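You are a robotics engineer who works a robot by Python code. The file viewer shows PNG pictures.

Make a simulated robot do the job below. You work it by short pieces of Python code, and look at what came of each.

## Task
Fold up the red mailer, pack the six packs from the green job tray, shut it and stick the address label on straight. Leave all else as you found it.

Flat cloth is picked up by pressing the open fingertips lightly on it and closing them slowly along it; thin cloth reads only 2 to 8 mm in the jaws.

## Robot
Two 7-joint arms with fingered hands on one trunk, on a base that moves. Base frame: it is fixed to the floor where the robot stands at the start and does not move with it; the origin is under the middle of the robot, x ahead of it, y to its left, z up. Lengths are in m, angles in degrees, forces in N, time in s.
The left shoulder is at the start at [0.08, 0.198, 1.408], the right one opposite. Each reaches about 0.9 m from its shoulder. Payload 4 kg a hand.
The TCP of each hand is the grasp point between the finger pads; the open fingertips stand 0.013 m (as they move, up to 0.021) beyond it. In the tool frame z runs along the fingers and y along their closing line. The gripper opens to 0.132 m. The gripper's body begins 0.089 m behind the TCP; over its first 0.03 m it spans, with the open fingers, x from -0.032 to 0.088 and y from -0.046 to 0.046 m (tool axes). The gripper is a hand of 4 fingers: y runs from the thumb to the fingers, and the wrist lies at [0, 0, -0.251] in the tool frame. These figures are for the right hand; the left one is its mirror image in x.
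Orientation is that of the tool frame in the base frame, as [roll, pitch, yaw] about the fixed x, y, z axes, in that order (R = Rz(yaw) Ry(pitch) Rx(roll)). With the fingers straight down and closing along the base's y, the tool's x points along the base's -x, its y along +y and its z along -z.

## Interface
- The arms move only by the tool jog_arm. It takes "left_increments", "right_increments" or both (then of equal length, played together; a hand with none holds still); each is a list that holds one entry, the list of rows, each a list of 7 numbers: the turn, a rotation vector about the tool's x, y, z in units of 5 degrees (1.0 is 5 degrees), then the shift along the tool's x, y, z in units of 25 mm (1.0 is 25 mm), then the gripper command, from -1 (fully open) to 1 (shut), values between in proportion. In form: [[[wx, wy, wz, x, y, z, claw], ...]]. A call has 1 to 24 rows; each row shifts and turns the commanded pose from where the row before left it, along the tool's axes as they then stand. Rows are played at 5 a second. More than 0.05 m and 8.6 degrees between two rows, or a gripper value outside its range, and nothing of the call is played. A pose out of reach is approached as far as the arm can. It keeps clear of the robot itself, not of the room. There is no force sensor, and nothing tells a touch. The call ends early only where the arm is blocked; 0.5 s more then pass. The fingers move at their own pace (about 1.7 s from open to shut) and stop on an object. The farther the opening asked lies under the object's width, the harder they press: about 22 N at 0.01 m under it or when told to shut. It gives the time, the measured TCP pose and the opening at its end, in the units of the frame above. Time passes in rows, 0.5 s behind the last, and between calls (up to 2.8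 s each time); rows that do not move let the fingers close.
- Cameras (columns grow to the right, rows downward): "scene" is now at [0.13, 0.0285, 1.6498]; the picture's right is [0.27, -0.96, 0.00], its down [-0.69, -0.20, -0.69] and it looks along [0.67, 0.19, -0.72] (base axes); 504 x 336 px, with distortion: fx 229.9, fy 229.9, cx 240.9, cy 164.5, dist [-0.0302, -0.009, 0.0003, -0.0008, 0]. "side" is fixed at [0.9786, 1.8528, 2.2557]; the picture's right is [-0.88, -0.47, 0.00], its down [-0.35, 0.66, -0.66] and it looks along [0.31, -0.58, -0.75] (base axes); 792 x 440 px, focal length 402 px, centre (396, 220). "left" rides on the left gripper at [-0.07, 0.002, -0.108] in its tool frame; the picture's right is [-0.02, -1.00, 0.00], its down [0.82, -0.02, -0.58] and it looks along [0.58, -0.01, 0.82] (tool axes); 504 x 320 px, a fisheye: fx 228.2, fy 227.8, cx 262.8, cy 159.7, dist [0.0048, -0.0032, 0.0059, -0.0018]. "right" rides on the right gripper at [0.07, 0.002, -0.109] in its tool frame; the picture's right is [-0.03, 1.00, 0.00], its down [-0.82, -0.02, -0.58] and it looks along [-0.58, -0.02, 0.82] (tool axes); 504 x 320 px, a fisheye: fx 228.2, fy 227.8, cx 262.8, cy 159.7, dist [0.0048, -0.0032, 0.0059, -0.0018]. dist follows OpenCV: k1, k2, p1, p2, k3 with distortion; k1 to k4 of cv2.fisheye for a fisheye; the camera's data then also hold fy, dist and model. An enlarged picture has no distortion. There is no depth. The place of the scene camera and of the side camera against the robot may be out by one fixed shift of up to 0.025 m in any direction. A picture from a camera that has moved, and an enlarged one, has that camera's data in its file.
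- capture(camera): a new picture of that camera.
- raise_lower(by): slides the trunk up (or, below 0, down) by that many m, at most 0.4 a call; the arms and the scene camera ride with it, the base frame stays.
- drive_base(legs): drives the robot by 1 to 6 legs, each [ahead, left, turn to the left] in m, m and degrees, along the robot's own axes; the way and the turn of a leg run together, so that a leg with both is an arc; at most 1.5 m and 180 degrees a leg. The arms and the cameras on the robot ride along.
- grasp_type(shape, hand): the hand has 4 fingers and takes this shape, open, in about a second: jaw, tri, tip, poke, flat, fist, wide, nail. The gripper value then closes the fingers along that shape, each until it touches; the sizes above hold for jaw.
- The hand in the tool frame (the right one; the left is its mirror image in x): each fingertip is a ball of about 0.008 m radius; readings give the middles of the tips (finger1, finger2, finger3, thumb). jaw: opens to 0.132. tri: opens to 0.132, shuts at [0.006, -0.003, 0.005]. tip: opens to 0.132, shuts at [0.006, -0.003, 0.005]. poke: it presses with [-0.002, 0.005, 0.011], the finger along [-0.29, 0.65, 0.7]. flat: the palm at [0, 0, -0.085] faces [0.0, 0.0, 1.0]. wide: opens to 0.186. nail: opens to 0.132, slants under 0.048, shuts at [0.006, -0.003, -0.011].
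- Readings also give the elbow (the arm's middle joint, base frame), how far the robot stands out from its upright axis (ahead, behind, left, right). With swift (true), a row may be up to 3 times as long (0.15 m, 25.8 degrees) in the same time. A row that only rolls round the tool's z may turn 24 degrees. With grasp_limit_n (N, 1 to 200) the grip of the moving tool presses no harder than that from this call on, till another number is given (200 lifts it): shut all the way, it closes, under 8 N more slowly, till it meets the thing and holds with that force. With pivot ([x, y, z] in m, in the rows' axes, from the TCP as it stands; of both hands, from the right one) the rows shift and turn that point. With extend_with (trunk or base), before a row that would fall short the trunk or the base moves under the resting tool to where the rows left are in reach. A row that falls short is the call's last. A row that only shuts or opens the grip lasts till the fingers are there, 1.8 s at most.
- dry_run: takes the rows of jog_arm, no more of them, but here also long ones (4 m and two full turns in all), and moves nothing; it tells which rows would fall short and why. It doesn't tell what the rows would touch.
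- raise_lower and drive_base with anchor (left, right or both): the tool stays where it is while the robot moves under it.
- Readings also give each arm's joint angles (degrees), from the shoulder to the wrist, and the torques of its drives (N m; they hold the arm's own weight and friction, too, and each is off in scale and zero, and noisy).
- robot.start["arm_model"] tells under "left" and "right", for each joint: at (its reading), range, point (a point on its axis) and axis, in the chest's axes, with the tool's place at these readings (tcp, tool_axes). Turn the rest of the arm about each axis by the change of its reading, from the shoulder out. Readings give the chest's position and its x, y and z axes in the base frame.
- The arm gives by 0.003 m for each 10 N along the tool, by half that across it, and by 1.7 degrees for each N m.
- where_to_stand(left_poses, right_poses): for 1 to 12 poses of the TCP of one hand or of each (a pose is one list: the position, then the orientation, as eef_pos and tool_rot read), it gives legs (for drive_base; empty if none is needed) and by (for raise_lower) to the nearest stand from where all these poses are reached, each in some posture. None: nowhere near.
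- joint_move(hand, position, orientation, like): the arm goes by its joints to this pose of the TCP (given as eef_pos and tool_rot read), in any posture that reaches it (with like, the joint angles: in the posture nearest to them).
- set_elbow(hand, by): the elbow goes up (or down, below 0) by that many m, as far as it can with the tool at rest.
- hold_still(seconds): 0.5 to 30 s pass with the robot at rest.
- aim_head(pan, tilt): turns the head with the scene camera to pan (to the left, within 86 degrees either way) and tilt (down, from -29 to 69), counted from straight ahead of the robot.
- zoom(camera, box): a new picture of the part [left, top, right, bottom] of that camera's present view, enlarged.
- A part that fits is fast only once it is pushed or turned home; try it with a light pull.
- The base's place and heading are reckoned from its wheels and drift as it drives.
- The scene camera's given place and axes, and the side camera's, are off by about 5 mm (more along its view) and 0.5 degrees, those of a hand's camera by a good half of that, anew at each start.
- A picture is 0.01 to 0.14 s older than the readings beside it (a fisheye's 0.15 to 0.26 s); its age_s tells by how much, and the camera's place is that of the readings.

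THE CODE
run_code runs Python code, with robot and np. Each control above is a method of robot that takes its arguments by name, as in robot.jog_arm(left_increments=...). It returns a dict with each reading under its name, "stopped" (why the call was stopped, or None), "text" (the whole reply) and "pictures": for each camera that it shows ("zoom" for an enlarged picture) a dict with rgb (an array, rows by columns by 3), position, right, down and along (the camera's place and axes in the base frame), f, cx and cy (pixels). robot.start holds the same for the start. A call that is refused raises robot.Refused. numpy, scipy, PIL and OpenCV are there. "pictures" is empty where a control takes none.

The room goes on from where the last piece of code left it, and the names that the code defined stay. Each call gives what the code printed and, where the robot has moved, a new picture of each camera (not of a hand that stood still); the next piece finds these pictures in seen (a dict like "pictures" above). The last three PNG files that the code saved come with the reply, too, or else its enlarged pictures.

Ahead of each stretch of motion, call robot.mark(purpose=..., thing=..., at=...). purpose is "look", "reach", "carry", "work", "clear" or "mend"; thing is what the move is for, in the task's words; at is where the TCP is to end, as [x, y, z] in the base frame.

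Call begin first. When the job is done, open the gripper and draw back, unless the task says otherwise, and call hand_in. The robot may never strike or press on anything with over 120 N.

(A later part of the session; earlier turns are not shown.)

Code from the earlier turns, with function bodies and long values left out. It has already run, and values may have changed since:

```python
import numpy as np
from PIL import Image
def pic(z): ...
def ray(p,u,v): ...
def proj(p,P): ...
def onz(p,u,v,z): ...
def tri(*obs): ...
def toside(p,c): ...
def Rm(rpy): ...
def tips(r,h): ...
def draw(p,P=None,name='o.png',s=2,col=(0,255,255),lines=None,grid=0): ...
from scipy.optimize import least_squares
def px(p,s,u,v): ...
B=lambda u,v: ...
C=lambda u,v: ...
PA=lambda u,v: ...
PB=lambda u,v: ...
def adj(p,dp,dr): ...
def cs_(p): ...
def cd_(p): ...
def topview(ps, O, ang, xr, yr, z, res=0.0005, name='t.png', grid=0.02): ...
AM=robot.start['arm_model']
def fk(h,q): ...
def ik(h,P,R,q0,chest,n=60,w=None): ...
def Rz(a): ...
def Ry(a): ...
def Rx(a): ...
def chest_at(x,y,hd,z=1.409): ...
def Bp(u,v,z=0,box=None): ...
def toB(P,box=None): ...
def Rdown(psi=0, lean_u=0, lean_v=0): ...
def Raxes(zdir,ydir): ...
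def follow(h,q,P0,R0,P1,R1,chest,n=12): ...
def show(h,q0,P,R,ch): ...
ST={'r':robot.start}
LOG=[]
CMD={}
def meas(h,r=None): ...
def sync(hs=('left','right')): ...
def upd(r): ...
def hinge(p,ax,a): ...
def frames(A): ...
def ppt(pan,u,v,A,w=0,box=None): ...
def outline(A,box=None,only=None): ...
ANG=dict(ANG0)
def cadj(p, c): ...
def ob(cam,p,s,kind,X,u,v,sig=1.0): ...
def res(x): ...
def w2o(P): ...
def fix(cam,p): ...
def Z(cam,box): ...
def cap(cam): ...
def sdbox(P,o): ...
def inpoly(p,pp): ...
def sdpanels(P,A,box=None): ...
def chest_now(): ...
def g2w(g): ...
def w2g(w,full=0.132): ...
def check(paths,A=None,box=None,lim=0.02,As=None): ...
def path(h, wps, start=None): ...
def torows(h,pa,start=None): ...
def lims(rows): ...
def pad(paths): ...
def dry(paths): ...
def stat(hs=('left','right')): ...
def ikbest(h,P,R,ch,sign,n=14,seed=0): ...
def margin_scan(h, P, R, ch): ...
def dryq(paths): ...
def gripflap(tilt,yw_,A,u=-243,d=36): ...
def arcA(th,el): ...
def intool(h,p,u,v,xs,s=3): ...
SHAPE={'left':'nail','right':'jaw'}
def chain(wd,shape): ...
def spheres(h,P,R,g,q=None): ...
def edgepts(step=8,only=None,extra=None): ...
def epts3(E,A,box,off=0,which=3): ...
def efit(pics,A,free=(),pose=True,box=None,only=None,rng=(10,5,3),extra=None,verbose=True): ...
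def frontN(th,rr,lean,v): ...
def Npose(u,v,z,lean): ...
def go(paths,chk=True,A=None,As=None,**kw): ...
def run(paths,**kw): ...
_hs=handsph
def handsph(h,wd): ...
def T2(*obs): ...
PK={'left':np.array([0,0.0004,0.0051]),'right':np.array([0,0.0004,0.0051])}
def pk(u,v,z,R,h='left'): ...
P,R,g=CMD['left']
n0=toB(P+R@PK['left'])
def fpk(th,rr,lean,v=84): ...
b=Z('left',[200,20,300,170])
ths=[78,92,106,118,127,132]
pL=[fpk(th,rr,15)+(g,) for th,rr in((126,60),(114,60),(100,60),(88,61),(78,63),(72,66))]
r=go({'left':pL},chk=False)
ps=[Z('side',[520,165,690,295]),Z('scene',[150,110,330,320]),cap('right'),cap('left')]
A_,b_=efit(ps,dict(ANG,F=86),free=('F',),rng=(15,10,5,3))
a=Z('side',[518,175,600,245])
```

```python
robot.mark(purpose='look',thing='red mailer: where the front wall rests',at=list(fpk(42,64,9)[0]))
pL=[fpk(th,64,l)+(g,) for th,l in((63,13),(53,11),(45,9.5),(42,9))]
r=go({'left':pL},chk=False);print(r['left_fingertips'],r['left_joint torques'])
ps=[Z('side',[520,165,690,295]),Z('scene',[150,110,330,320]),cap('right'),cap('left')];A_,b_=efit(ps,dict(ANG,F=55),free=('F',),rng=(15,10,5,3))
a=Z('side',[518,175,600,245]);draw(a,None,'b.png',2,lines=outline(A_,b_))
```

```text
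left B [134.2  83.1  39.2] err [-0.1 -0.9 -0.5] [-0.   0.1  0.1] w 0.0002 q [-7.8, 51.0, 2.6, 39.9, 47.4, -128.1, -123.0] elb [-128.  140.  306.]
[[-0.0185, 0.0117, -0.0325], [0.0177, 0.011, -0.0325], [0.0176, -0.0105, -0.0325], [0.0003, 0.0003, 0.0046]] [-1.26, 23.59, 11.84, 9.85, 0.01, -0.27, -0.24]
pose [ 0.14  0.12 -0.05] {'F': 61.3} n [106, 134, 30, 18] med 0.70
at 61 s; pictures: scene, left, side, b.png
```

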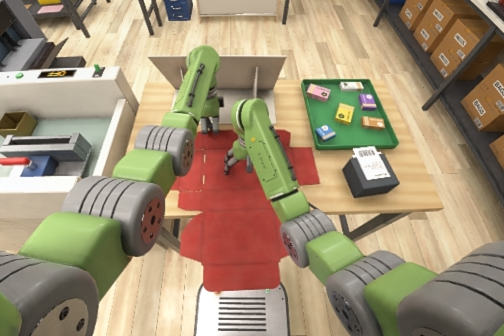

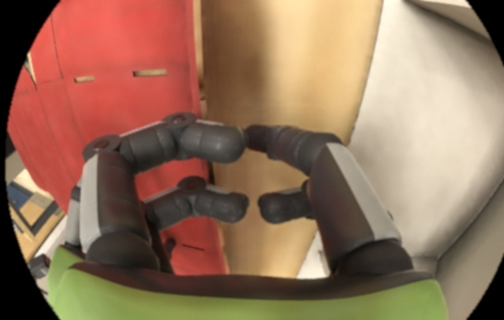

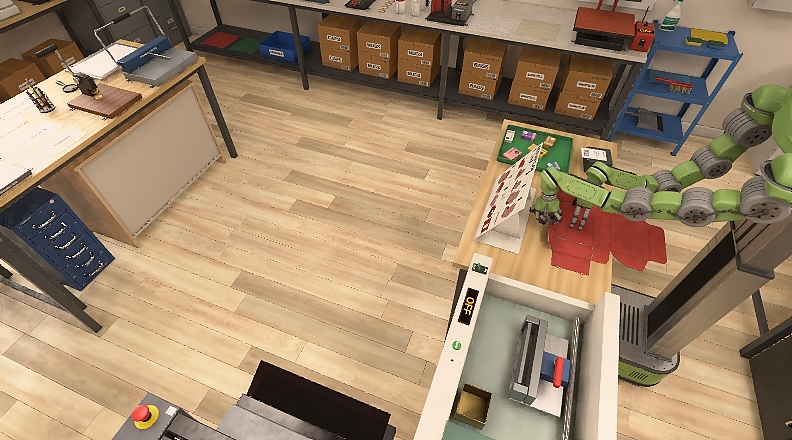

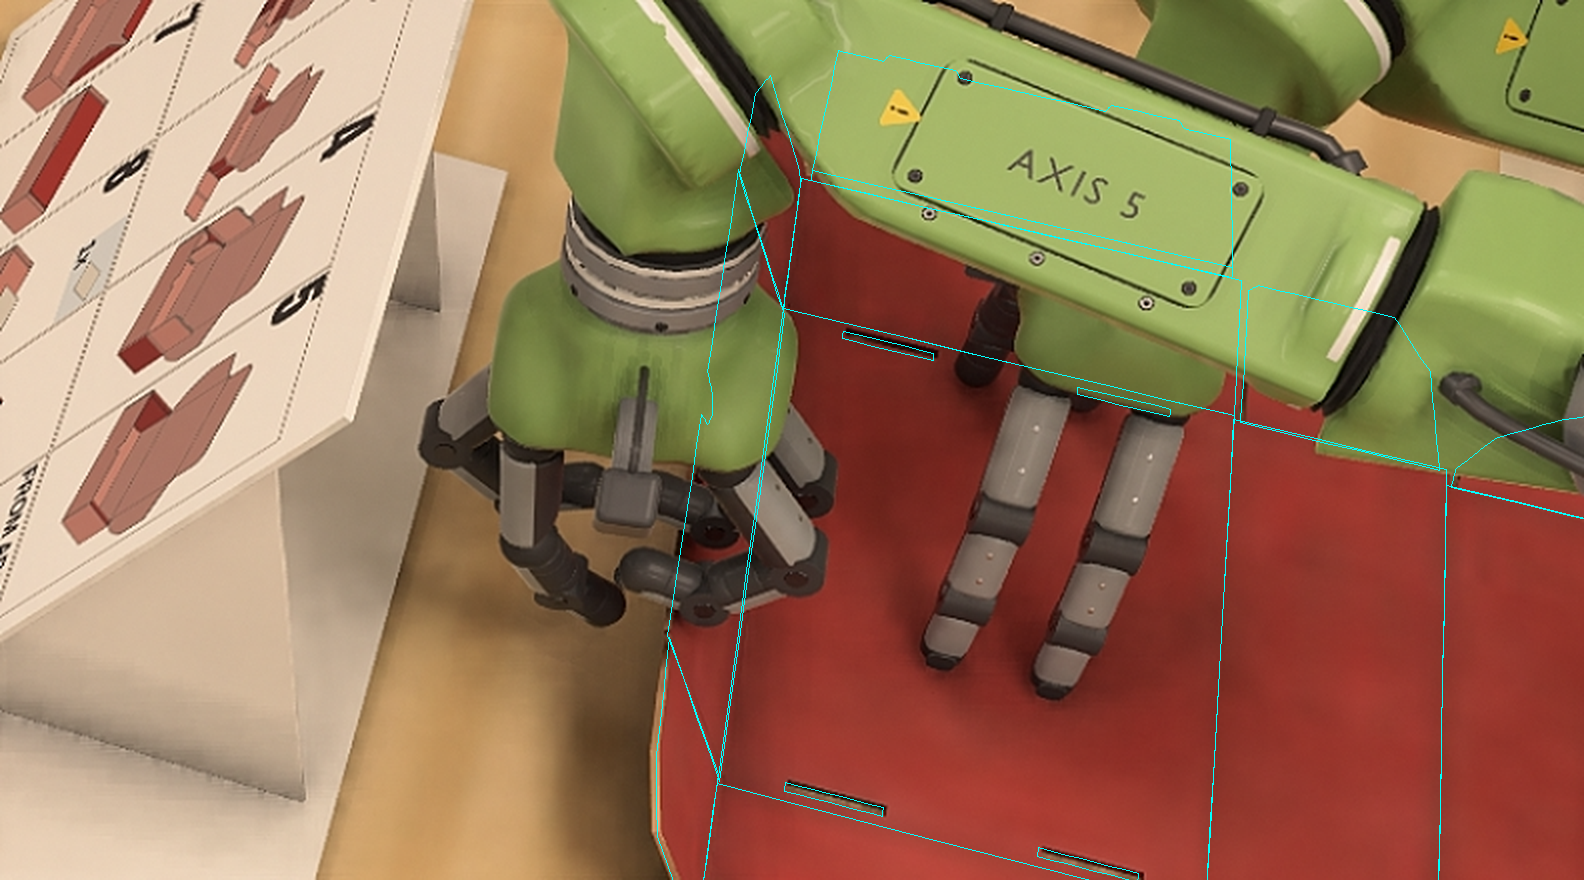

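```python
BOX=b_;ANG['F']=61
robot.mark(purpose='work',thing='red mailer: crease the front wall flat inward',at=list(fpk(171,58,2,100)[0]))
P0=toB(CMD['right'][0]);print(P0)
pR=path('right',[(Bp(P0[0],P0[1],16),None,None,2),(Bp(-32,-42,16),Rdown(0),None,2),(Bp(-34,-42,4),None,None,2)])
ths=[45,48,51,54,57,62,76,92,108,123,137,150,160,167,171]
pL=[fpk(th,np.interp(th,[45,62,120],[64,61,58]),np.interp(th,[45,62,120,170],[9,11,6,2]),np.interp(th,[42,62],[84,100]))+(g,) for th in ths]
r=go({'left':pL,'right':pR},As=[dict(ANG,F=max(t,61)) for t in ths]);print(r['left_fingertips'],r['left_joint torques'])
ps=[Z('side',[520,165,690,295]),Z('scene',[150,110,330,320]),cap('right'),cap('left')];A_,b_=efit(ps,dict(ANG,F=170),free=('F',),rng=(10,5,3))
a=Z('side',[530,180,612,250]);draw(a,None,'a.png',2,lines=outline(A_,b_))
```

```text
[ -8.564  -38.5921   4.    ]
15 rows; right/tip/base -10@5, right/tip/table -7@5, left/tip/F -2@8, right/tip/Sr -2@5, left/fing/F 3@0, left/tip/base 8@14, left/tip/FEl 8@8, left/body/card 14@0 {'left': array([  -9.,   11.,   25.,   74.,   60., -147., -108.]), 'right': array([-24.,   6.,  23.,  81., 124., 142.,  56.])}
left B [ 36.5 100.6  42.6] err [11.1  0.6 20.7] [ 0.1 -2.4  0.1] w 0.0002 q [-9.1, 7.7, 33.4, 70.7, 57.9, -145.3, -109.8] elb [-258.  162.  213.]
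right B [-32.3 -40.8  12.2] err [1.7 1.2 8.2] [ 0.2 -0.2 -0.1] w 0.1247 q [-24.6, 7.1, 21.1, 83.1, 123.0, 144.1, 54.5] elb [-308. -152.  186.]
[[-0.0185, 0.0117, -0.0325], [0.0177, 0.011, -0.0325], [0.0176, -0.0105, -0.0325], [0.0003, -0.0049, 0.005]] [-4.71, -13.35, -10.04, -10.2, 1.88, -0.29, -0.28]
pose [-0.98 -0.75 -0.03] {'F': 164.5} n [112, 106, 47, 28] med 0.65
at 64 s; pictures: scene, right, left, side, a.png
```

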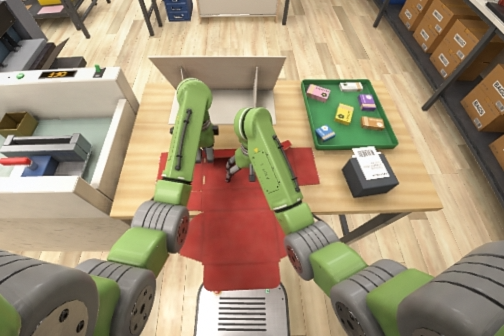

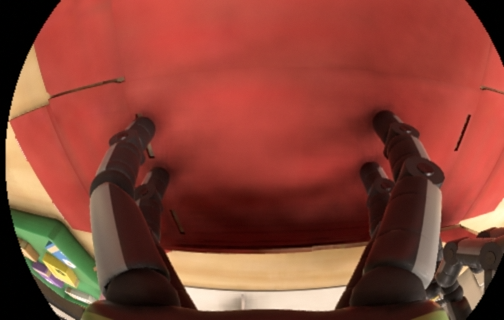

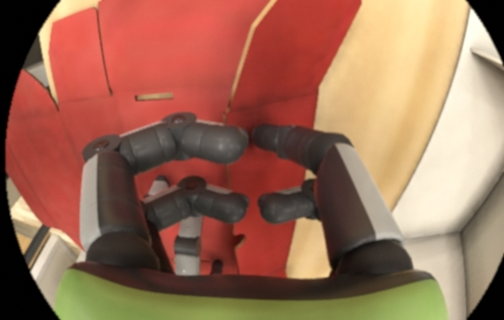

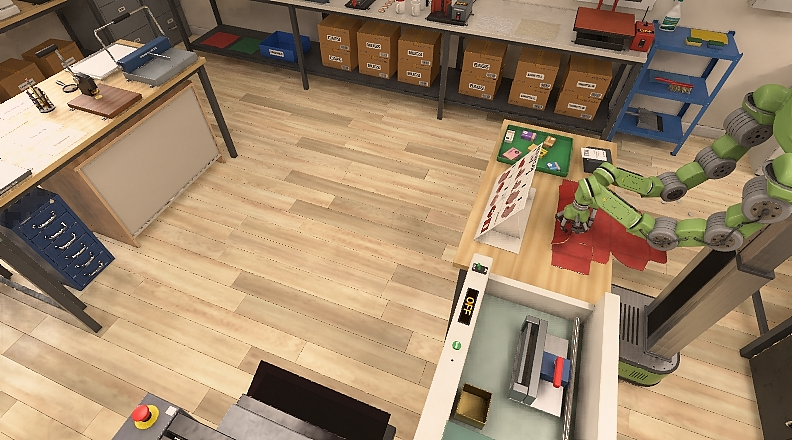

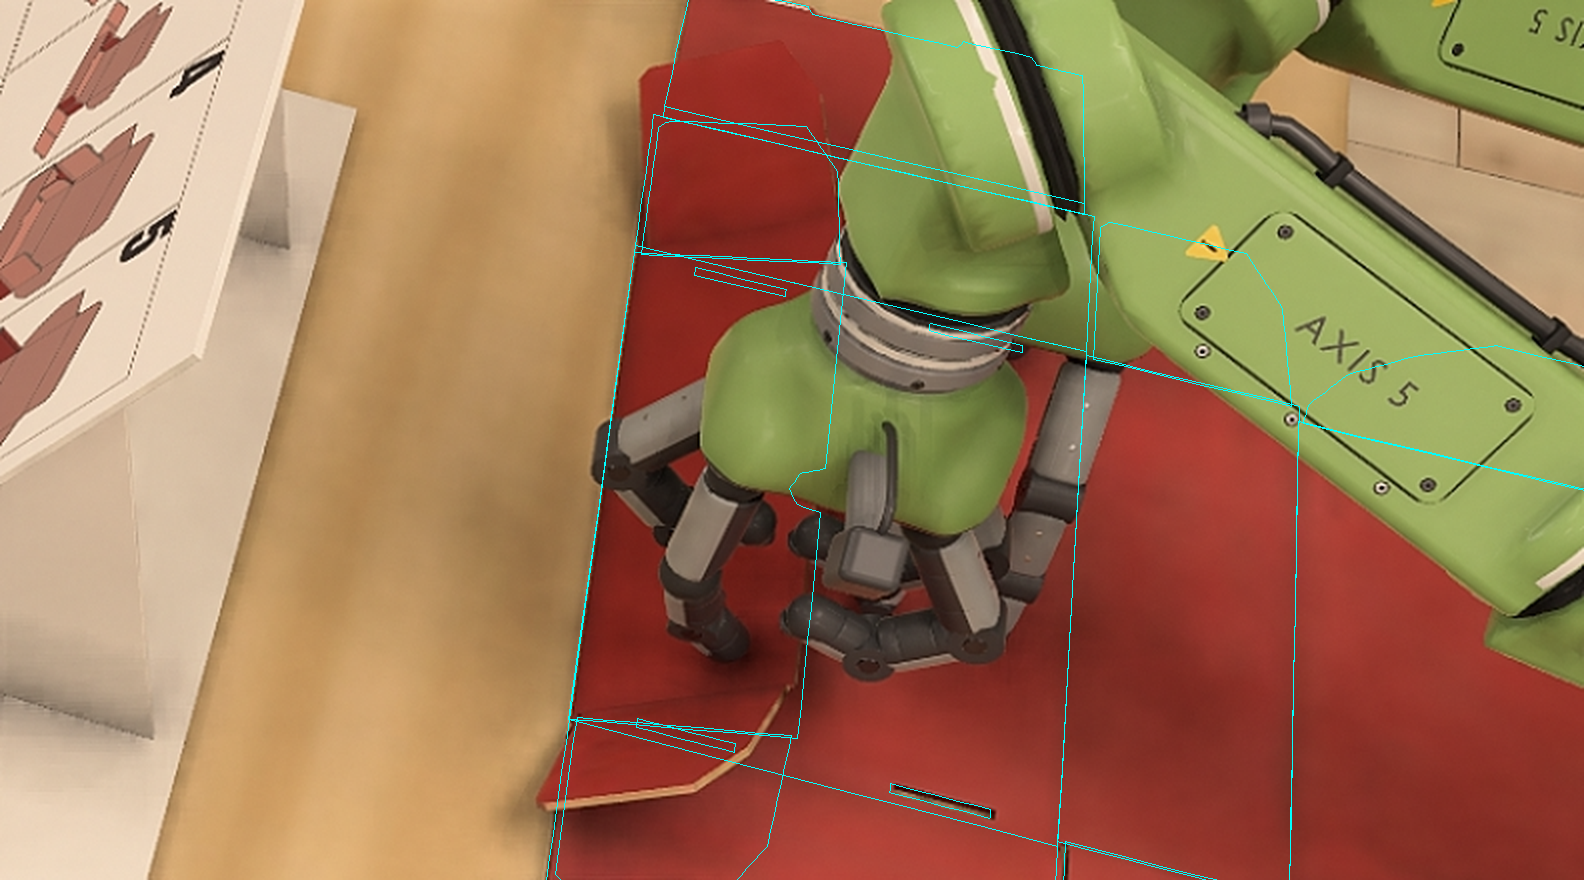

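```python
BOX=b_
def mfit(obs,A,free,box=None,pose=False):
    # obs: (picture,scale,panel,(u,v),(col,row))
    box=box or BOX
    def un(x):
        A2=dict(A);A2.update(zip(free,x[3:]));return A2,{'O':box['O']+Rz(box['a'])@[x[0]/1000,x[1]/1000,0],'a':box['a']+x[2]}
    x0=np.r_[0,0,0,[A[k] for k in free]].astype(float)
    def res(x):
        A2,b2=un(x);o=[(x-x0)[:3]/(20 if pose else 0.001),(x-x0)[3:]/100]
        for p,s,pan,uv,c in obs:
            X=ppt(pan,*uv,A2,-1,b2);o.append((proj(p,X)[0]-px(p,s,*c)[1:])/np.hypot(p['f']/np.linalg.norm(X-p['position'])/1000,0.4))
        return np.concatenate(o)
    s=least_squares(res,x0);print(np.round(s.x[:3],1),dict(zip(free,np.round(s.x[3:],1))),np.round(s.fun[3+len(free):],1));return un(s.x)
A_,_=mfit([(a,2,'F',(152.5,118.5),(793,685)),(a,2,'FEl',(134,193),(695,789)),(a,2,'FEl',(146.5,168),(749,750)),(a,2,'FEl',(84,192),(543,805)),(a,2,'FEr',(134,-193),(783,42)),(a,2,'FEr',(84,-192),(646,68))],dict(ANG,F=150),('F','FEl','FEr'))
robot.mark(purpose='mend',thing='red mailer: ease off the front wall',at=list(fpk(60,72,11,100)[0]))
pL=[fpk(th,rr,l,100)+(g,) for th,rr,l in((158,58,3),(146,58,4),(132,59,5),(116,61,7),(100,63,9),(85,66,10),(72,70,11),(62,74,11))]
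r=go({'left':pL},chk=False);print(r['left_fingertips'],r['left_joint torques'])
ps=[Z('side',[520,165,690,295]),Z('scene',[150,110,330,320]),cap('right'),cap('left')];A_,b_=efit(ps,dict(ANG,F=72),free=('F','FEl','FEr'),rng=(15,10,5,3))
a=Z('side',[518,180,600,250]);draw(a,None,'a.png',2,lines=outline(A_,b_))
```

```text
[-0. -0.  0.] {'F': 148.9, 'FEl': -24.2, 'FEr': -23.9} [-0.6  4.1 -1.4  0.5 -1.3  2.2 -2.9 -0.9 -1.4  1.4 -2.4  1.2]
left B [121.4 100.7  65.6] err [-2.4  0.7  1.1] [ 0.   0.2 -0.1] w 0.0002 q [-6.2, 45.1, 13.8, 38.6, 55.2, -139.1, -117.1] elb [-135.  150.  307.]
[[-0.0185, 0.0117, -0.0325], [0.0177, 0.011, -0.0325], [0.0176, -0.0105, -0.0325], [0.0001, -0.0002, 0.0052]] [-1.14, 23.31, 12.12, 9.7, 0.04, -0.42, -0.25]
pose [-0.82  0.02  0.37] {'F': 75.6, 'FEl': -6.2, 'FEr': -7.3} n [113, 145, 62, 43] med 0.63
at 67 s; pictures: scene, left, side, a.png
```

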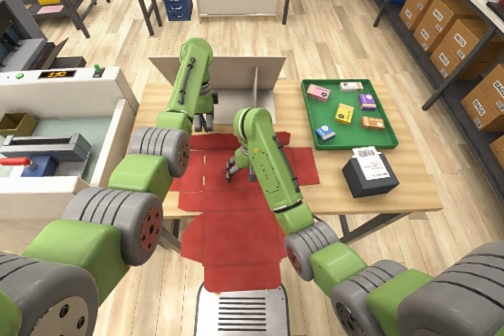

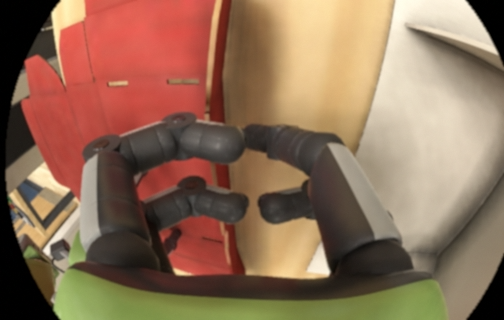

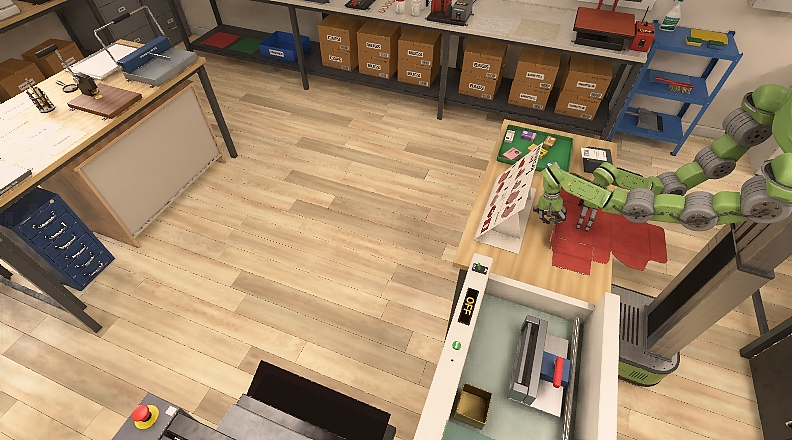

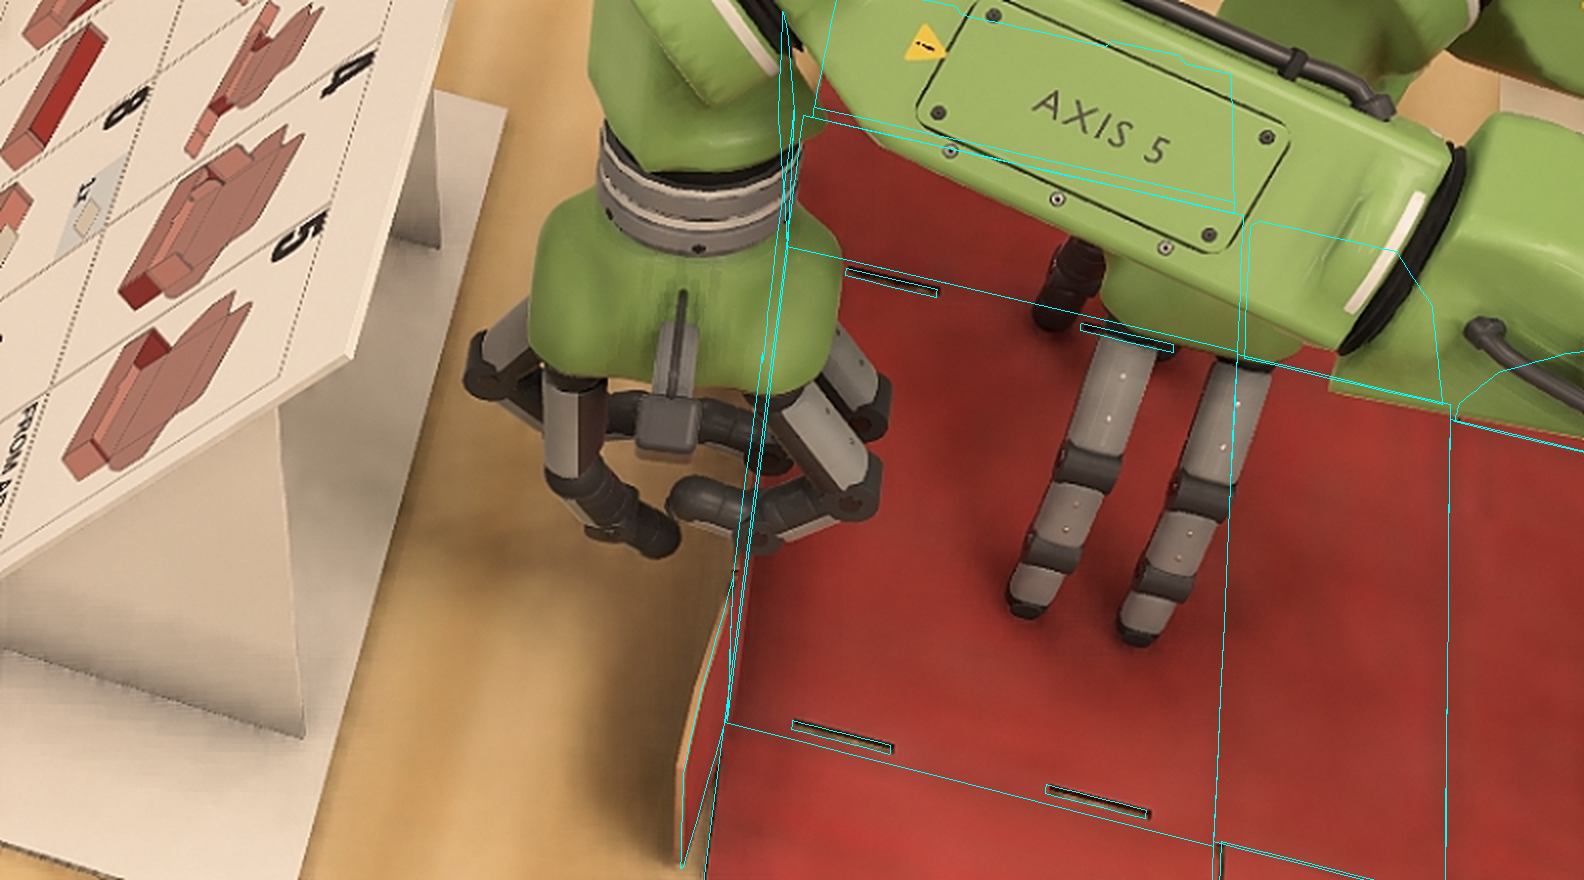

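```python
BOX=b_;ANG.update(F=77,FEl=-7,FEr=-7)
a0=Z('side',[545,215,565,245]);b0=Z('left',[150,0,290,160])
r=upd(robot.hold_still(seconds=5))
a1=Z('side',[545,215,565,245]);b1=Z('left',[150,0,290,160])
def side_by(ps,name,s=1,lines=None):
    ims=[draw(p,None,'tmp.png',s,lines=lines) for p in ps];W=sum(i.width for i in ims);o=Image.new('RGB',(W,max(i.height for i in ims)));x=0
    for i in ims:o.paste(i,(x,0));x+=i.width
    o.save(name)
L=[l for f in(70,75,80,85) for l in [[ppt('F',152.5,v,dict(ANG,F=f),-1.3) for v in(118,60)]]]
side_by([b0,b1],'b.png',1.5,L);side_by([a0,a1],'a.png',1,L)
import os;os.remove('tmp.png')
```

```text
at 72 s; pictures: scene, side, b.png, a.png
```

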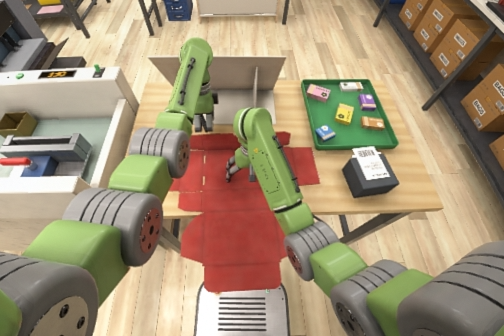

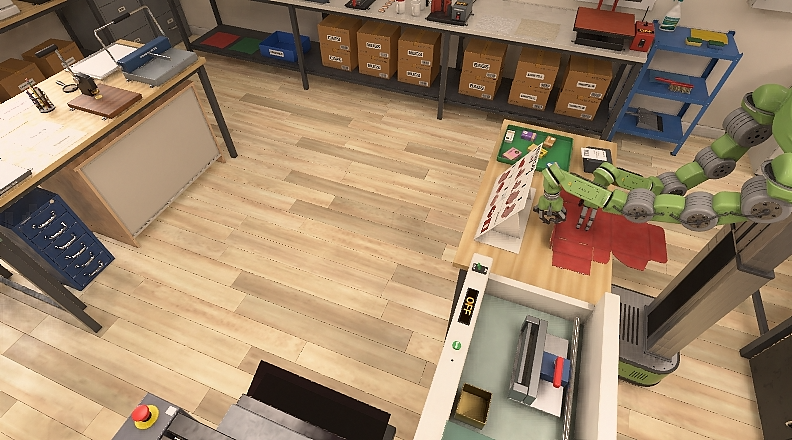

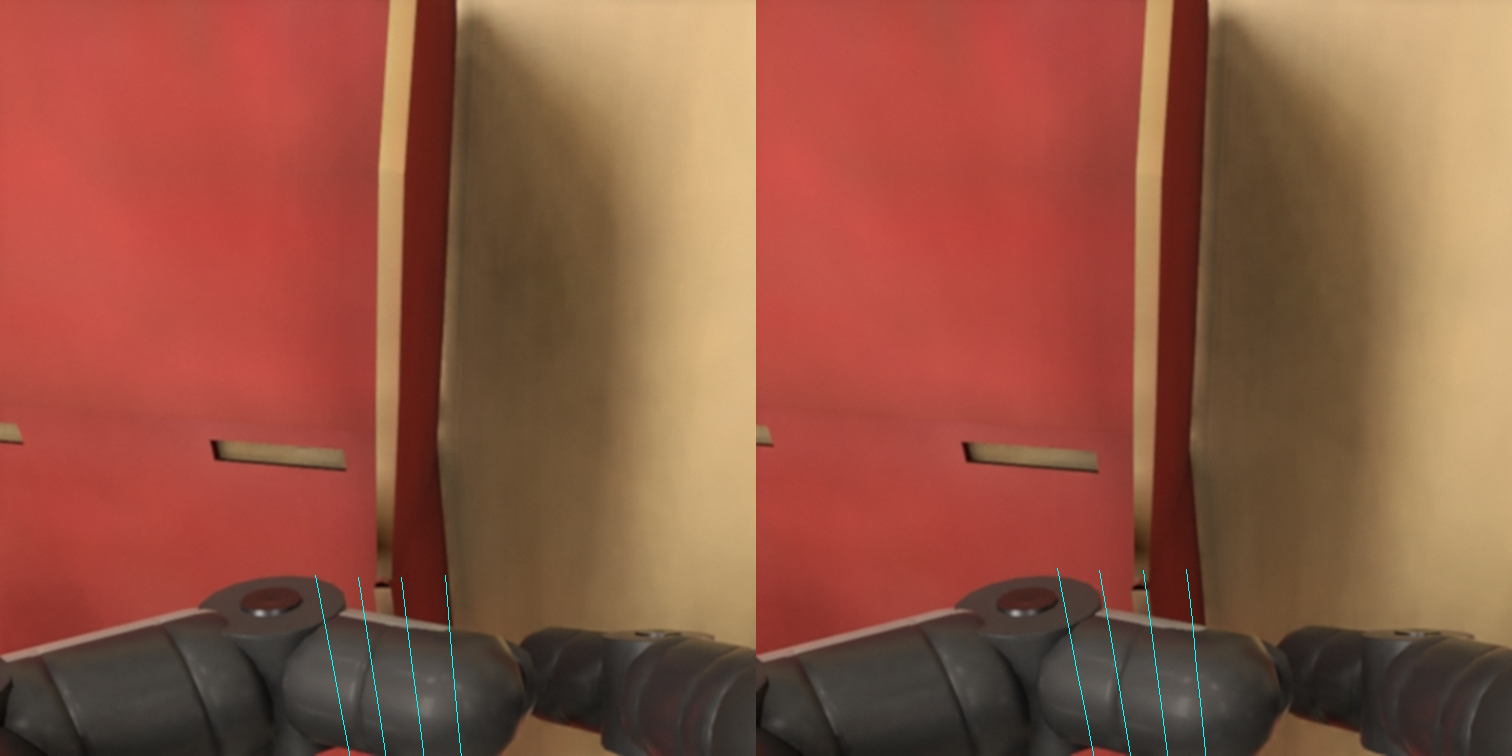

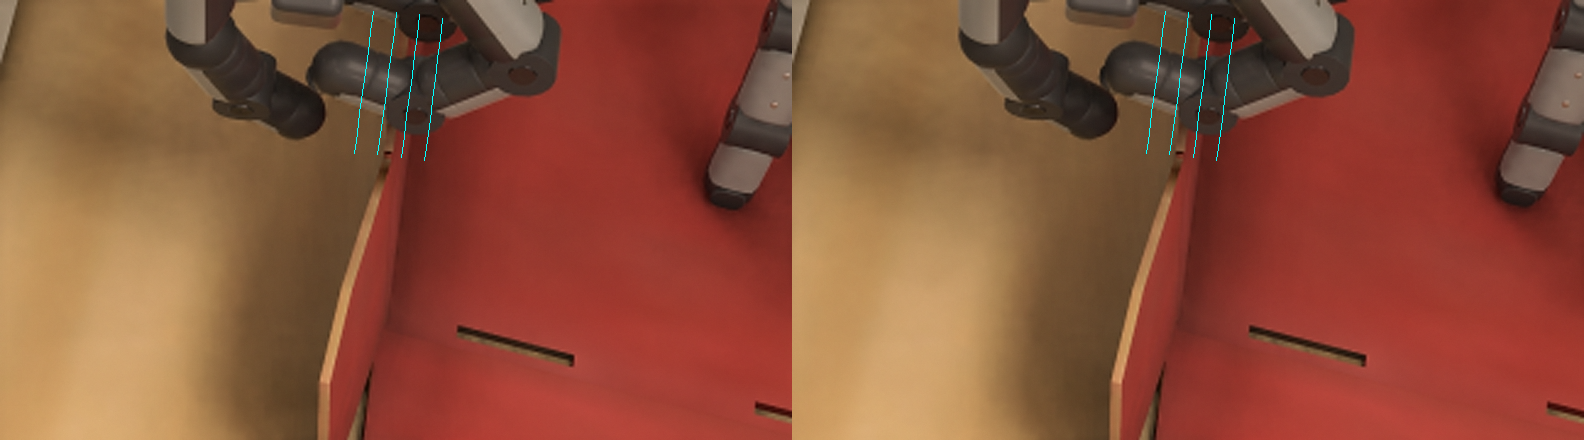

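```python
def regs(h,l):
    q=l[h+'_joint angles'];p,R,pts,axs=fk(h,q);g=np.array([0,0,-9.81]);W=pts[5]
    cs=[(pts[1]+pts[2])/2,(pts[2]+pts[3])/2,(pts[3]+pts[4])/2,(pts[4]+W)/2,W,W+R[:,2]*0.12];first=[1,2,3,4,5,6]
    Y=np.array([[-(np.cross(axs[j],c-pts[j])@g) if j<=f else 0 for c,f in zip(cs,first)] for j in range(7)])
    return Y,np.cross(axs,p-pts)
L_=[robot.start]+LOG
for i,l in enumerate(L_):
    print(i,l['time'],np.round(toB(l['left_eef_pos'])),l['left_joint torques'])
```

```text
0 0.0 [-420.  -57.  106.] [-1.31, 9.53, 10.89, 9.74, 0.0, -0.12, -0.24]
1 3.5 [-70. 318. 104.] [-0.89, 8.82, 11.36, 9.84, 0.08, -0.23, -0.29]
2 4.7 [-72. 316. 105.] [-1.36, 9.78, 11.1, 9.13, 0.0, -0.08, -0.25]
3 5.6 [-71. 316. 105.] [-1.22, 9.46, 11.11, 9.38, 0.02, -0.1, -0.26]
4 9.8 [98. 92. 62.] [-1.08, 21.18, 12.26, 9.85, 0.09, -0.29, -0.26]
5 12.6 [106.  82.  20.] [-1.08, 23.94, 11.79, 8.93, 0.11, -0.4, -0.21]
6 15.0 [133.  80.  19.] [-1.28, 22.77, 11.77, 9.88, 0.12, -0.31, -0.2]
7 16.5 [133.  80.  19.] [-1.26, 23.83, 11.58, 9.31, -0.02, -0.06, -0.24]
8 17.9 [154.  79.   6.] [-1.24, 24.4, 11.77, 9.76, 0.0, -0.13, -0.25]
9 20.0 [145.  80.   1.] [-1.9, 20.29, 9.49, 6.82, 0.3, -1.11, -0.26]
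10 22.8 [133.  80.  38.] [-0.97, 23.2, 12.29, 10.08, 0.03, -0.28, -0.28]
11 26.7 [137.  80.   0.] [-1.81, 20.79, 9.5, 6.94, 0.4, -1.08, -0.25]
12 28.6 [134.  79.  12.] [-2.4, 20.12, 10.28, 7.78, 0.66, -1.32, -0.33]
13 31.6 [92. 80. 66.] [-1.09, 23.91, 12.51, 9.46, 0.04, -0.18, -0.27]
14 35.4 [140.  -3.   5.] [-0.79, 24.96, 11.48, 9.03, 0.08, -0.05, -0.26]
15 38.5 [78. -2.  6.] [-1.09, 20.34, 10.16, 7.37, 0.22, -0.46, -0.26]
16 42.1 [149.  84.  59.] [-1.31, 22.83, 11.34, 9.27, -0.06, -0.29, -0.25]
17 43.7 [149.  84.  59.] [-1.03, 22.77, 11.47, 9.8, -0.03, -0.12, -0.26]
18 46.0 [175.  81.  17.] [-0.97, 24.28, 11.7, 9.94, 0.02, -0.19, -0.23]
19 51.3 [148.  83.  14.] [-1.19, 26.85, 12.25, 10.45, 0.0, -0.54, -0.23]
20 55.4 [113.  82.  56.] [-1.25, 23.15, 11.39, 9.12, 0.02, -0.28, -0.28]
21 57.3 [50. 87. 56.] [-1.31, 18.34, 9.86, 7.73, 0.18, -0.42, -0.21]
22 59.6 [115.  85.  62.] [-1.23, 23.94, 11.92, 9.23, 0.05, -0.28, -0.24]
23 60.9 [136.  83.  39.] [-1.26, 23.59, 11.84, 9.85, 0.01, -0.27, -0.24]
24 64.4 [ 39. 101.  43.] [-4.71, -13.35, -10.04, -10.2, 1.88, -0.29, -0.28]
25 66.5 [123. 100.  66.] [-1.14, 23.31, 12.12, 9.7, 0.04, -0.42, -0.25]
26 71.5 [123. 100.  66.] [-1.35, 23.69, 11.93, 9.68, 0.01, -0.24, -0.27]
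at 72 s; pictures: none, as the robot has not moved
```

```python
free=[0,1,2,3,4,5,6,7,8,10,13,16,17,18,23,25,26]
def fitgrav(h,L,free):
    Ys=[regs(h,L[i])[0] for i in free];Y=np.vstack([np.c_[y,np.eye(7)] for y in Ys]);t=np.concatenate([L[i][h+'_joint torques'] for i in free])
    w=np.tile(1/np.array([.2,.5,.3,.3,.06,.1,.03]),len(free))
    th=np.linalg.lstsq(np.vstack([Y*w[:,None],np.eye(13)*0.05]),np.r_[t*w,np.zeros(13)],rcond=None)[0];return th,(t-Y@th).reshape(-1,7).std(0)
GR={};GR['left'],sd=fitgrav('left',L_,free);print(GR,sd)
def force(h,l=None):
    l=l or ST['r'];Y,J=regs(h,l);rs=np.array(l[h+'_joint torques'])-np.c_[Y,np.eye(7)]@GR[h];w=1/np.array([.2,.6,.3,.3,.06,.1,.05])
    F=np.linalg.lstsq(J*w[:,None],rs*w,rcond=None)[0];return np.round((np.array(l['chest axes']).T@F)@Rz(BOX['a']),1)
for i in(9,11,12,15,19,20,21,22,24,25,26):print(i,force('left',L_[i]))
```

```text
{'left': array([ 1.3319,  3.5756,  0.2357, -0.8773,  2.2612,  0.8277, -1.1851,  1.4686, -2.141 ,  2.1643,  0.0129, -0.1739, -0.25  ])} [0.1416 0.3974 0.2105 0.2747 0.0444 0.0884 0.0222]
9 [-6.4  0.1 -1.2]
11 [-6.5 -0.  -0.7]
12 [-8.9 -0.6  2.3]
15 [-2.6  0.4 -3.2]
19 [-1.5  0.4  4.1]
20 [-0.4  0.1 -1.1]
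21 [-6.   0.9 -0.6]
22 [-0.3  0.  -0.2]
24 [-15.   -4.7 -46.5]
25 [-1.1  0.2  0.9]
26 [ 0.1 -0.  -0.2]
at 72 s; pictures: none, as the robot has not moved
```

```python
def handsph(h,wd):
    if SHAPE[h]!='poke': return _hs(h,wd)
    S=[]
    for sx,sy in((1,1),(-1,1),(-1,-1)):
        for y,z,rr in((11,-32.5,8.5),(22,-29,8.5),(33,-26,9.5),(46,-37,9.5),(59,-49,10.5),(46,-70,10.5)):S.append([sx*18,sy*y,z,rr])
    S+=[[0,0.4,5.1,8.2],[3.4,-7.3,-3.1,8.3],[6.8,-15,-11.3,9.3],[10,-25,-24,9.3],[13.5,-35,-40,10.5],[16,-35,-65,10.5]]
    S=np.array(S)/1000
    if h=='left':S[:,0]*=-1
    B_=_hs(h,0.03);return np.vstack([S,B_[B_[:,2]<-0.1]])
def sweep(th,v=155,u=-238,w=-10.8,tilt=None,yw=None):
    A=dict(ANG,B=th);X=toB(ppt('L',u,v,A,w));n=frames(A)['L'][:3,2]
    t=np.radians(np.interp(th,[0,45,90,146],[33,28,30,40]) if tilt is None else tilt);y_=np.radians(np.interp(th,[0,60,146],[18,18,22]) if yw is None else yw)
    d=np.array([np.sin(y_),-np.cos(y_)*np.cos(t),-np.cos(y_)*np.sin(t)])
    return pk(*X,Raxes(d,n))
ch=chest_now();print([toB(ch[0]+ch[1]@np.array(AM[h]['point'][1])) for h in('left','right')])
B0=BOX
for back,up in((110,0),(110,40),(130,20),(90,50)):
    BOX={'O':Bp(back,0,-up,B0),'a':B0['a']}
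    pL=[(Bp(-60,200,110),Rdown(-240,0,15),g),(Bp(-170,230,70),Rdown(-200,-10,35),g),sweep(0,200,w=10)+(g,)]+[sweep(t)+(g,) for t in np.linspace(0,146,14)]
    pR=[(Bp(0,-75,40),Rdown(45,0,-12),0),(Bp(0,-75,20),Rdown(90,0,-25),0)]
    pR2=pR+[(Bp(0,-240,12),Rdown(90,0,0),0)]
    print(back,up,dryq({'left':pL}),'||',dryq({'right':pR2}))
BOX=B0
```

```text
[array([-408.6151,  196.7674,  484.0243]), array([-432.2438, -197.5395,  483.8033])]
110 0 every row is in reach || every row is in reach
110 40 every row is in reach || right hand would fall short: row 2 (row 2: joint 5 at its end (1 is at the shoulder); short by 0.006 m and 14.0 degrees; another posture of the arm reaches the last pose;
130 20 every row is in reach || right hand would fall short: row 2 (row 2: joint 5 at its end (1 is at the shoulder); short by 0.006 m and 14.0 degrees; another posture of the arm reaches the last pose;
90 50 every row is in reach || right hand would fall short: row 2 (row 2: joint 5 at its end (1 is at the shoulder); short by 0.006 m and 11.0 degrees; another posture of the arm reaches the last pose;
at 72 s; pictures: scene, side
```

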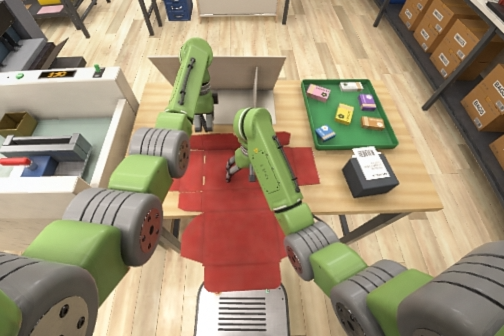

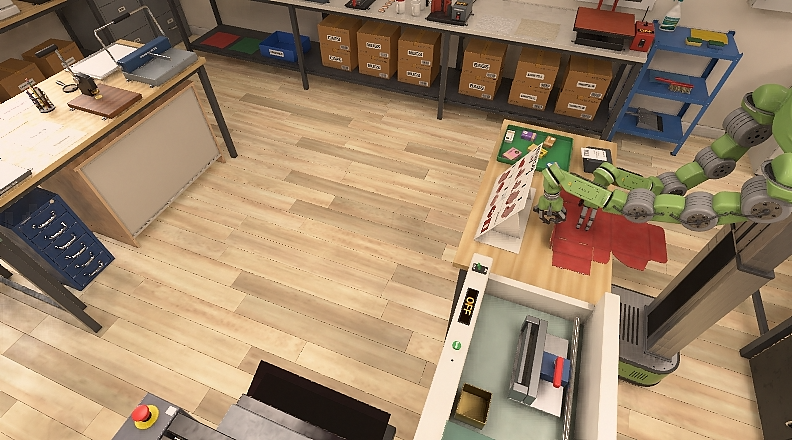

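```python
def postures(h,P,R,ch):
    cp,cR=ch;m=AM[h];W=cR.T@(P-0.251*R[:,2]-cp);z=cR.T@R[:,2];sh=np.array(m['point'][1]);d=W-sh
    rho=np.hypot(d[0],d[1]);e=np.array([d[0],d[1],0])/rho;up=np.array([0,0,1.]);out=[];l1,l2=0.1678,0.1718
    for s in np.arange(-20,170,2.0):
        a3=np.radians(s-112.03+1.93);a5=np.radians(s-112.03+22.17)
        x=rho-0.1041*np.cos(a3)-0.2074*np.cos(a5);y=d[2]-0.1041*np.sin(a3)-0.2074*np.sin(a5);c=(x*x+y*y-l1*l1-l2*l2)/(2*l1*l2)
        if abs(c)>1:continue
        for sg in(1,-1):
            q3=sg*np.arccos(c);q2=np.arctan2(x,-y)-np.arctan2(l2*np.sin(q3),l1+l2*np.cos(q3));p3=sh+l1*(e*np.sin(q2)-up*np.cos(q2));q2,q3=np.degrees([q2,q3]);q4=s-q2-q3
            if -45<q2<122 and -24<q3<93 and 4<q4<145:
                f=e*np.cos(a5)+up*np.sin(a5);p4=sh+e*x+up*y;p5=W-0.2074*f
                out.append(((q2,q3,q4),np.degrees(np.arccos(f@z)),np.array([p3,p4,p5,W])@cR.T+cp))
    return out
def armclear(pts,As):
    p3,p4,p5,W=pts;X=np.array([W+(p5-W)*t for t in np.linspace(0,1,9)]+[p4,(p3+p4)/2,p3,(p4+p5)/2]);rr=np.r_[0.05,[0.042]*8,.06,.05,.065,.05]
    return min(min((d-rr).min() for d in sdpanels(X,A).values()) for A in As)
As=[dict(ANG,B=t) for t in range(10,91,8)]
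for back,side,up in((110,0,0),(110,-50,0),(110,-50,30),(110,-90,30)):
    c2=(ch[0]+Rz(BOX['a'])@np.array([-back,side,up])/1000,ch[1])
    for lean in(0,12,20):
        ps_=postures('right',Bp(0,-78,18),Rdown(90,0,-lean),c2);cl=[armclear(p[2],As) for p in ps_]
        if ps_:i=int(np.argmax(cl));print(back,side,up,lean,'best %.0f worst %.0f'%(max(cl)*1000,min(cl)*1000),np.round(ps_[i][0]),'elbow z',round(toB(ps_[i][2][1])[2]))
    BOX={'O':Bp(back,-side,-up,B0),'a':B0['a']}
    pL=[(Bp(-60,200,110),Rdown(-240,0,15),g),(Bp(-170,230,70),Rdown(-200,-10,35),g),sweep(0,200,w=10)+(g,)]+[sweep(t)+(g,) for t in np.linspace(0,146,14)]
    print('  ',dryq({'left':pL}),'||',dryq({'right':[(Bp(0,-75,40),Rdown(45,0,-8),0),(Bp(0,-78,18),Rdown(90,0,-18),0),(Bp(0,-240,12),Rdown(90,0,0),0)]}))
    BOX=B0
```

```text
110 0 0 0 best -38 worst -39 [37. 23. 39.] elbow z 262
110 0 0 12 best -9 worst -9 [26. 53. 11.] elbow z 299
110 0 0 20 best 11 worst -2 [25. 54.  9.] elbow z 300
   every row is in reach || every row is in reach
110 -50 0 0 best -37 worst -37 [42. 17. 36.] elbow z 272
110 -50 0 12 best -2 worst -2 [29. 48. 13.] elbow z 299
110 -50 0 20 best 14 worst 1 [27. 51. 10.] elbow z 300
   every row is in reach || every row is in reach
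110 -50 30 0 best -37 worst -37 [38. 37.  9.] elbow z 336
110 -50 30 12 best -2 worst -2 [35. 28. 27.] elbow z 299
110 -50 30 20 best 21 worst 9 [30. 48.  4.] elbow z 332
   every row is in reach || every row is in reach
110 -90 30 0 best -34 worst -35 [46. 28.  9.] elbow z 347
110 -90 30 12 best 3 worst 3 [43. 15. 32.] elbow z 299
110 -90 30 20 best 23 worst 13 [33. 42.  6.] elbow z 332
   every row is in reach || every row is in reach
at 72 s; pictures: scene, side
```

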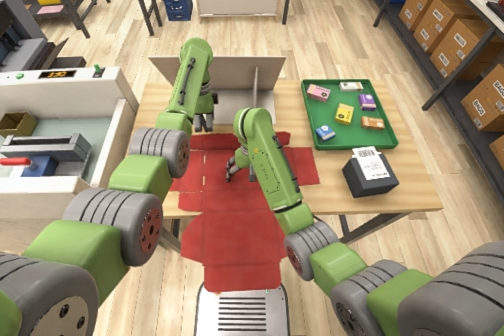

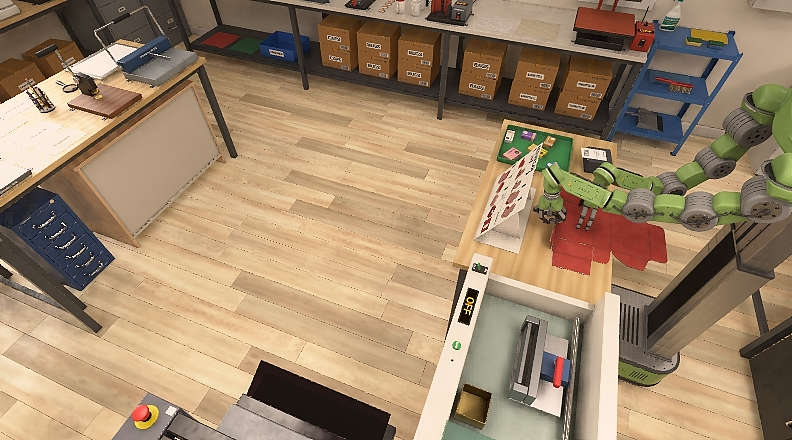

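```python
def ride(r0,r1,hs=('left','right')):
    # the commanded poses ride with the chest
    c0,R0=np.array(r0['chest position']),np.array(r0['chest axes']).T;c1,R1=np.array(r1['chest position']),np.array(r1['chest axes']).T
    sync(hs)
robot.mark(purpose='clear',thing='red mailer: step back for the back wall',at=list(Bp(10,60,95)))
r=upd(robot.raise_lower(by=0.03));print(r['stopped']);stat()
r=upd(robot.drive_base(legs=[[-0.108,-0.046,0]]));print(r['stopped'],r['robot x, y, heading']);sync();stat()
ps=[Z('side',[520,165,690,295]),Z('scene',[150,90,330,280]),cap('right'),cap('left')]
for p in ps:efit([p],ANG,rng=(15,8,4,3))
draw(ps[1],np.vstack([tips(r,'left'),tips(r,'right')]),'a.png',2,lines=outline(ANG))
```

```text
None
left B [124.9 100.   94.6] err [-0.3  0.8 30.1] [ 0.   0.1 -0.2] w 0.0002 q [-6.3, 44.2, 15.5, 37.8, 55.0, -138.9, -117.2] elb [-135.  150.  338.]
right B [-32.6 -40.   34. ] err [-0.1  1.1 30. ] [ 0.1  0.1 -0.1] w 0.1238 q [-24.8, 6.8, 20.1, 83.7, 123.6, 143.3, 55.4] elb [-315. -151.  215.]
None [0.2245, 0.3327, 5.2]
left B [15.8 59.  95.8] err [0. 0. 0.] [0. 0. 0.] w 0.0002 q [-6.3, 44.2, 15.5, 37.8, 54.9, -138.8, -117.3] elb [-238.  113.  337.]
right B [-140.1  -80.8   35.3] err [0. 0. 0.] [0. 0. 0.] w 0.1239 q [-24.7, 6.9, 20.1, 83.7, 123.6, 143.3, 55.3] elb [-419. -188.  215.]
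pose [ 0.21  1.42 -0.03] {} n [190] med 0.88
pose [ 0.91  0.69 -0.02] {} n [109] med 0.44
pose [ 0.62 -0.01  0.16] {} n [68] med 0.87
pose [-0.34 -2.46 -0.11] {} n [108] med 0.79
at 74 s; pictures: scene, right, left, side, a.png
```

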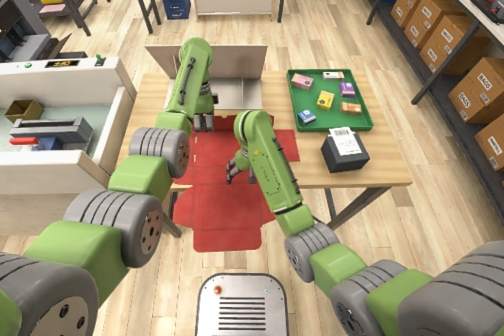

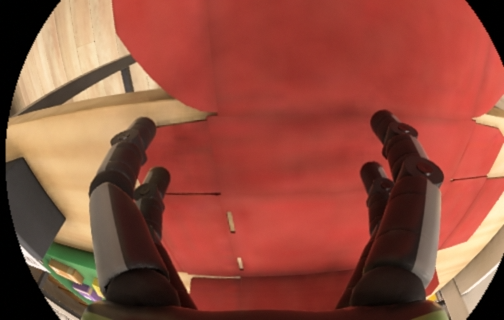

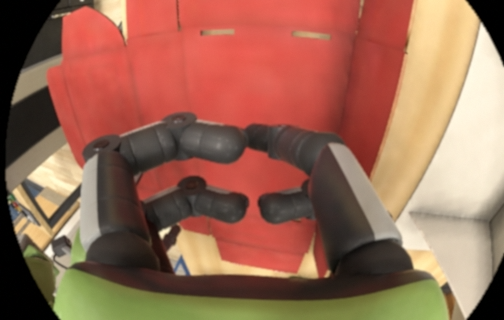

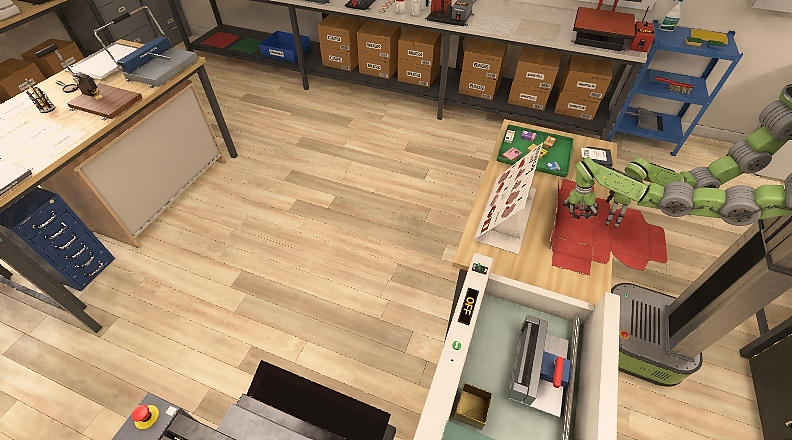

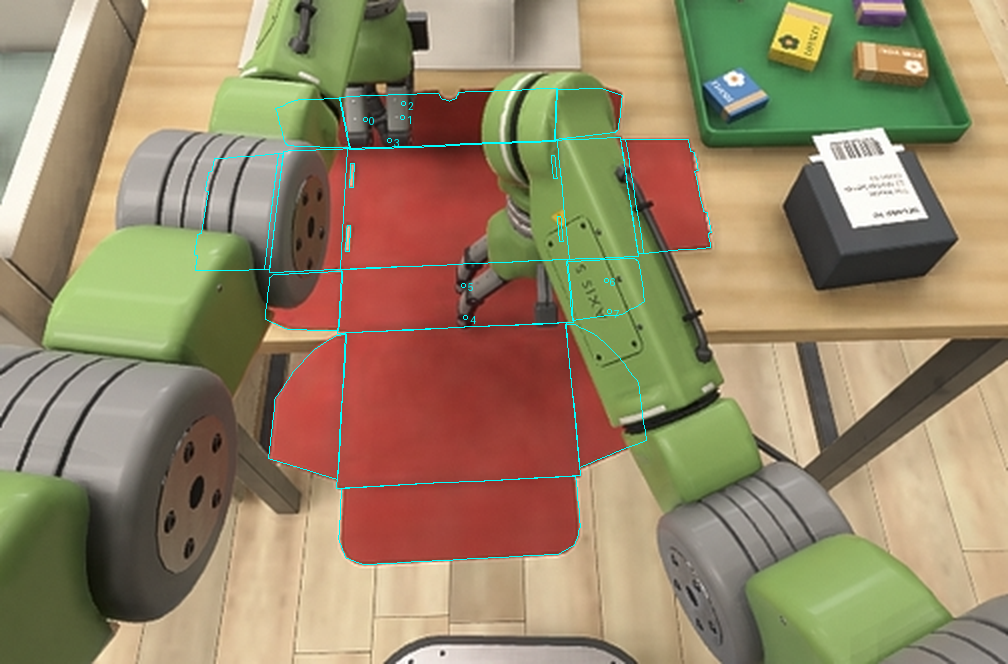

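```python
robot.mark(purpose='reach',thing='red mailer: hold the base, finger under the lid',at=list(sweep(0)[0]))
pR=path('right',[(Bp(-60,-80,45),Rdown(50,0,-10),w2g(0.085),7),(Bp(0,-80,34),Rdown(90,0,-20),w2g(0.06),6),(Bp(0,-80,22),None,None,3),(Bp(0,-80,13),None,None,3)])
pL=path('left',[(Bp(-80,150,105),Rdown(-235,-3,17),g,6),(Bp(-205,205,45),Rdown(-200,-12,42),g,7),sweep(0,198,w=-12)+(g,5),sweep(0,155,w=-14)+(g,4)])
r=go({'left':pL,'right':pR})
if r:
    pts=fk('right',r['right_joint angles'])[2];ch=chest_now();print('forearm clear',[round(1000*armclear(pts[[2,3,4,5]]@ch[1].T+ch[0],[dict(ANG,B=t)])) for t in range(30,91,10)])
    b=cap('left');draw(b,tips(r,'left'),'b.png',2,lines=outline(ANG))
    a=Z('side',[560,175,690,290]);draw(a,tips(r,'left'),'a.png',2,lines=outline(ANG))
```

```text
22 rows; right/tip/base -6@18, right/tip/table -4@18, right/IK -2@17, left/tip/Dl 4@20, left/fing/Dl 6@21 {'left': array([  49.,  -33.,   51.,   58.,  100., -129.,  -68.]), 'right': array([-11.,  44., -12.,  61., 163., 111., -27.])}
Traceback (most recent call last):
  File "code53", line 5, in <module>
    r=go({'left':pL,'right':pR})
  File "code36", line 18, in go
    return run(paths,**kw)
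  File "code37", line 5, in run
    a,d=lims(torows(h,p));m=3 if kw.get('swift') else 1;assert a<=8.55*m and d<=0.0498*m,(h,a,d)
                                                               ^^^^^^^^^^^^^^^^^^^^^^^^^
AssertionError: ('left', 9.159632754019967, 0.024379754051946957)
at 74 s; pictures: scene, side
```

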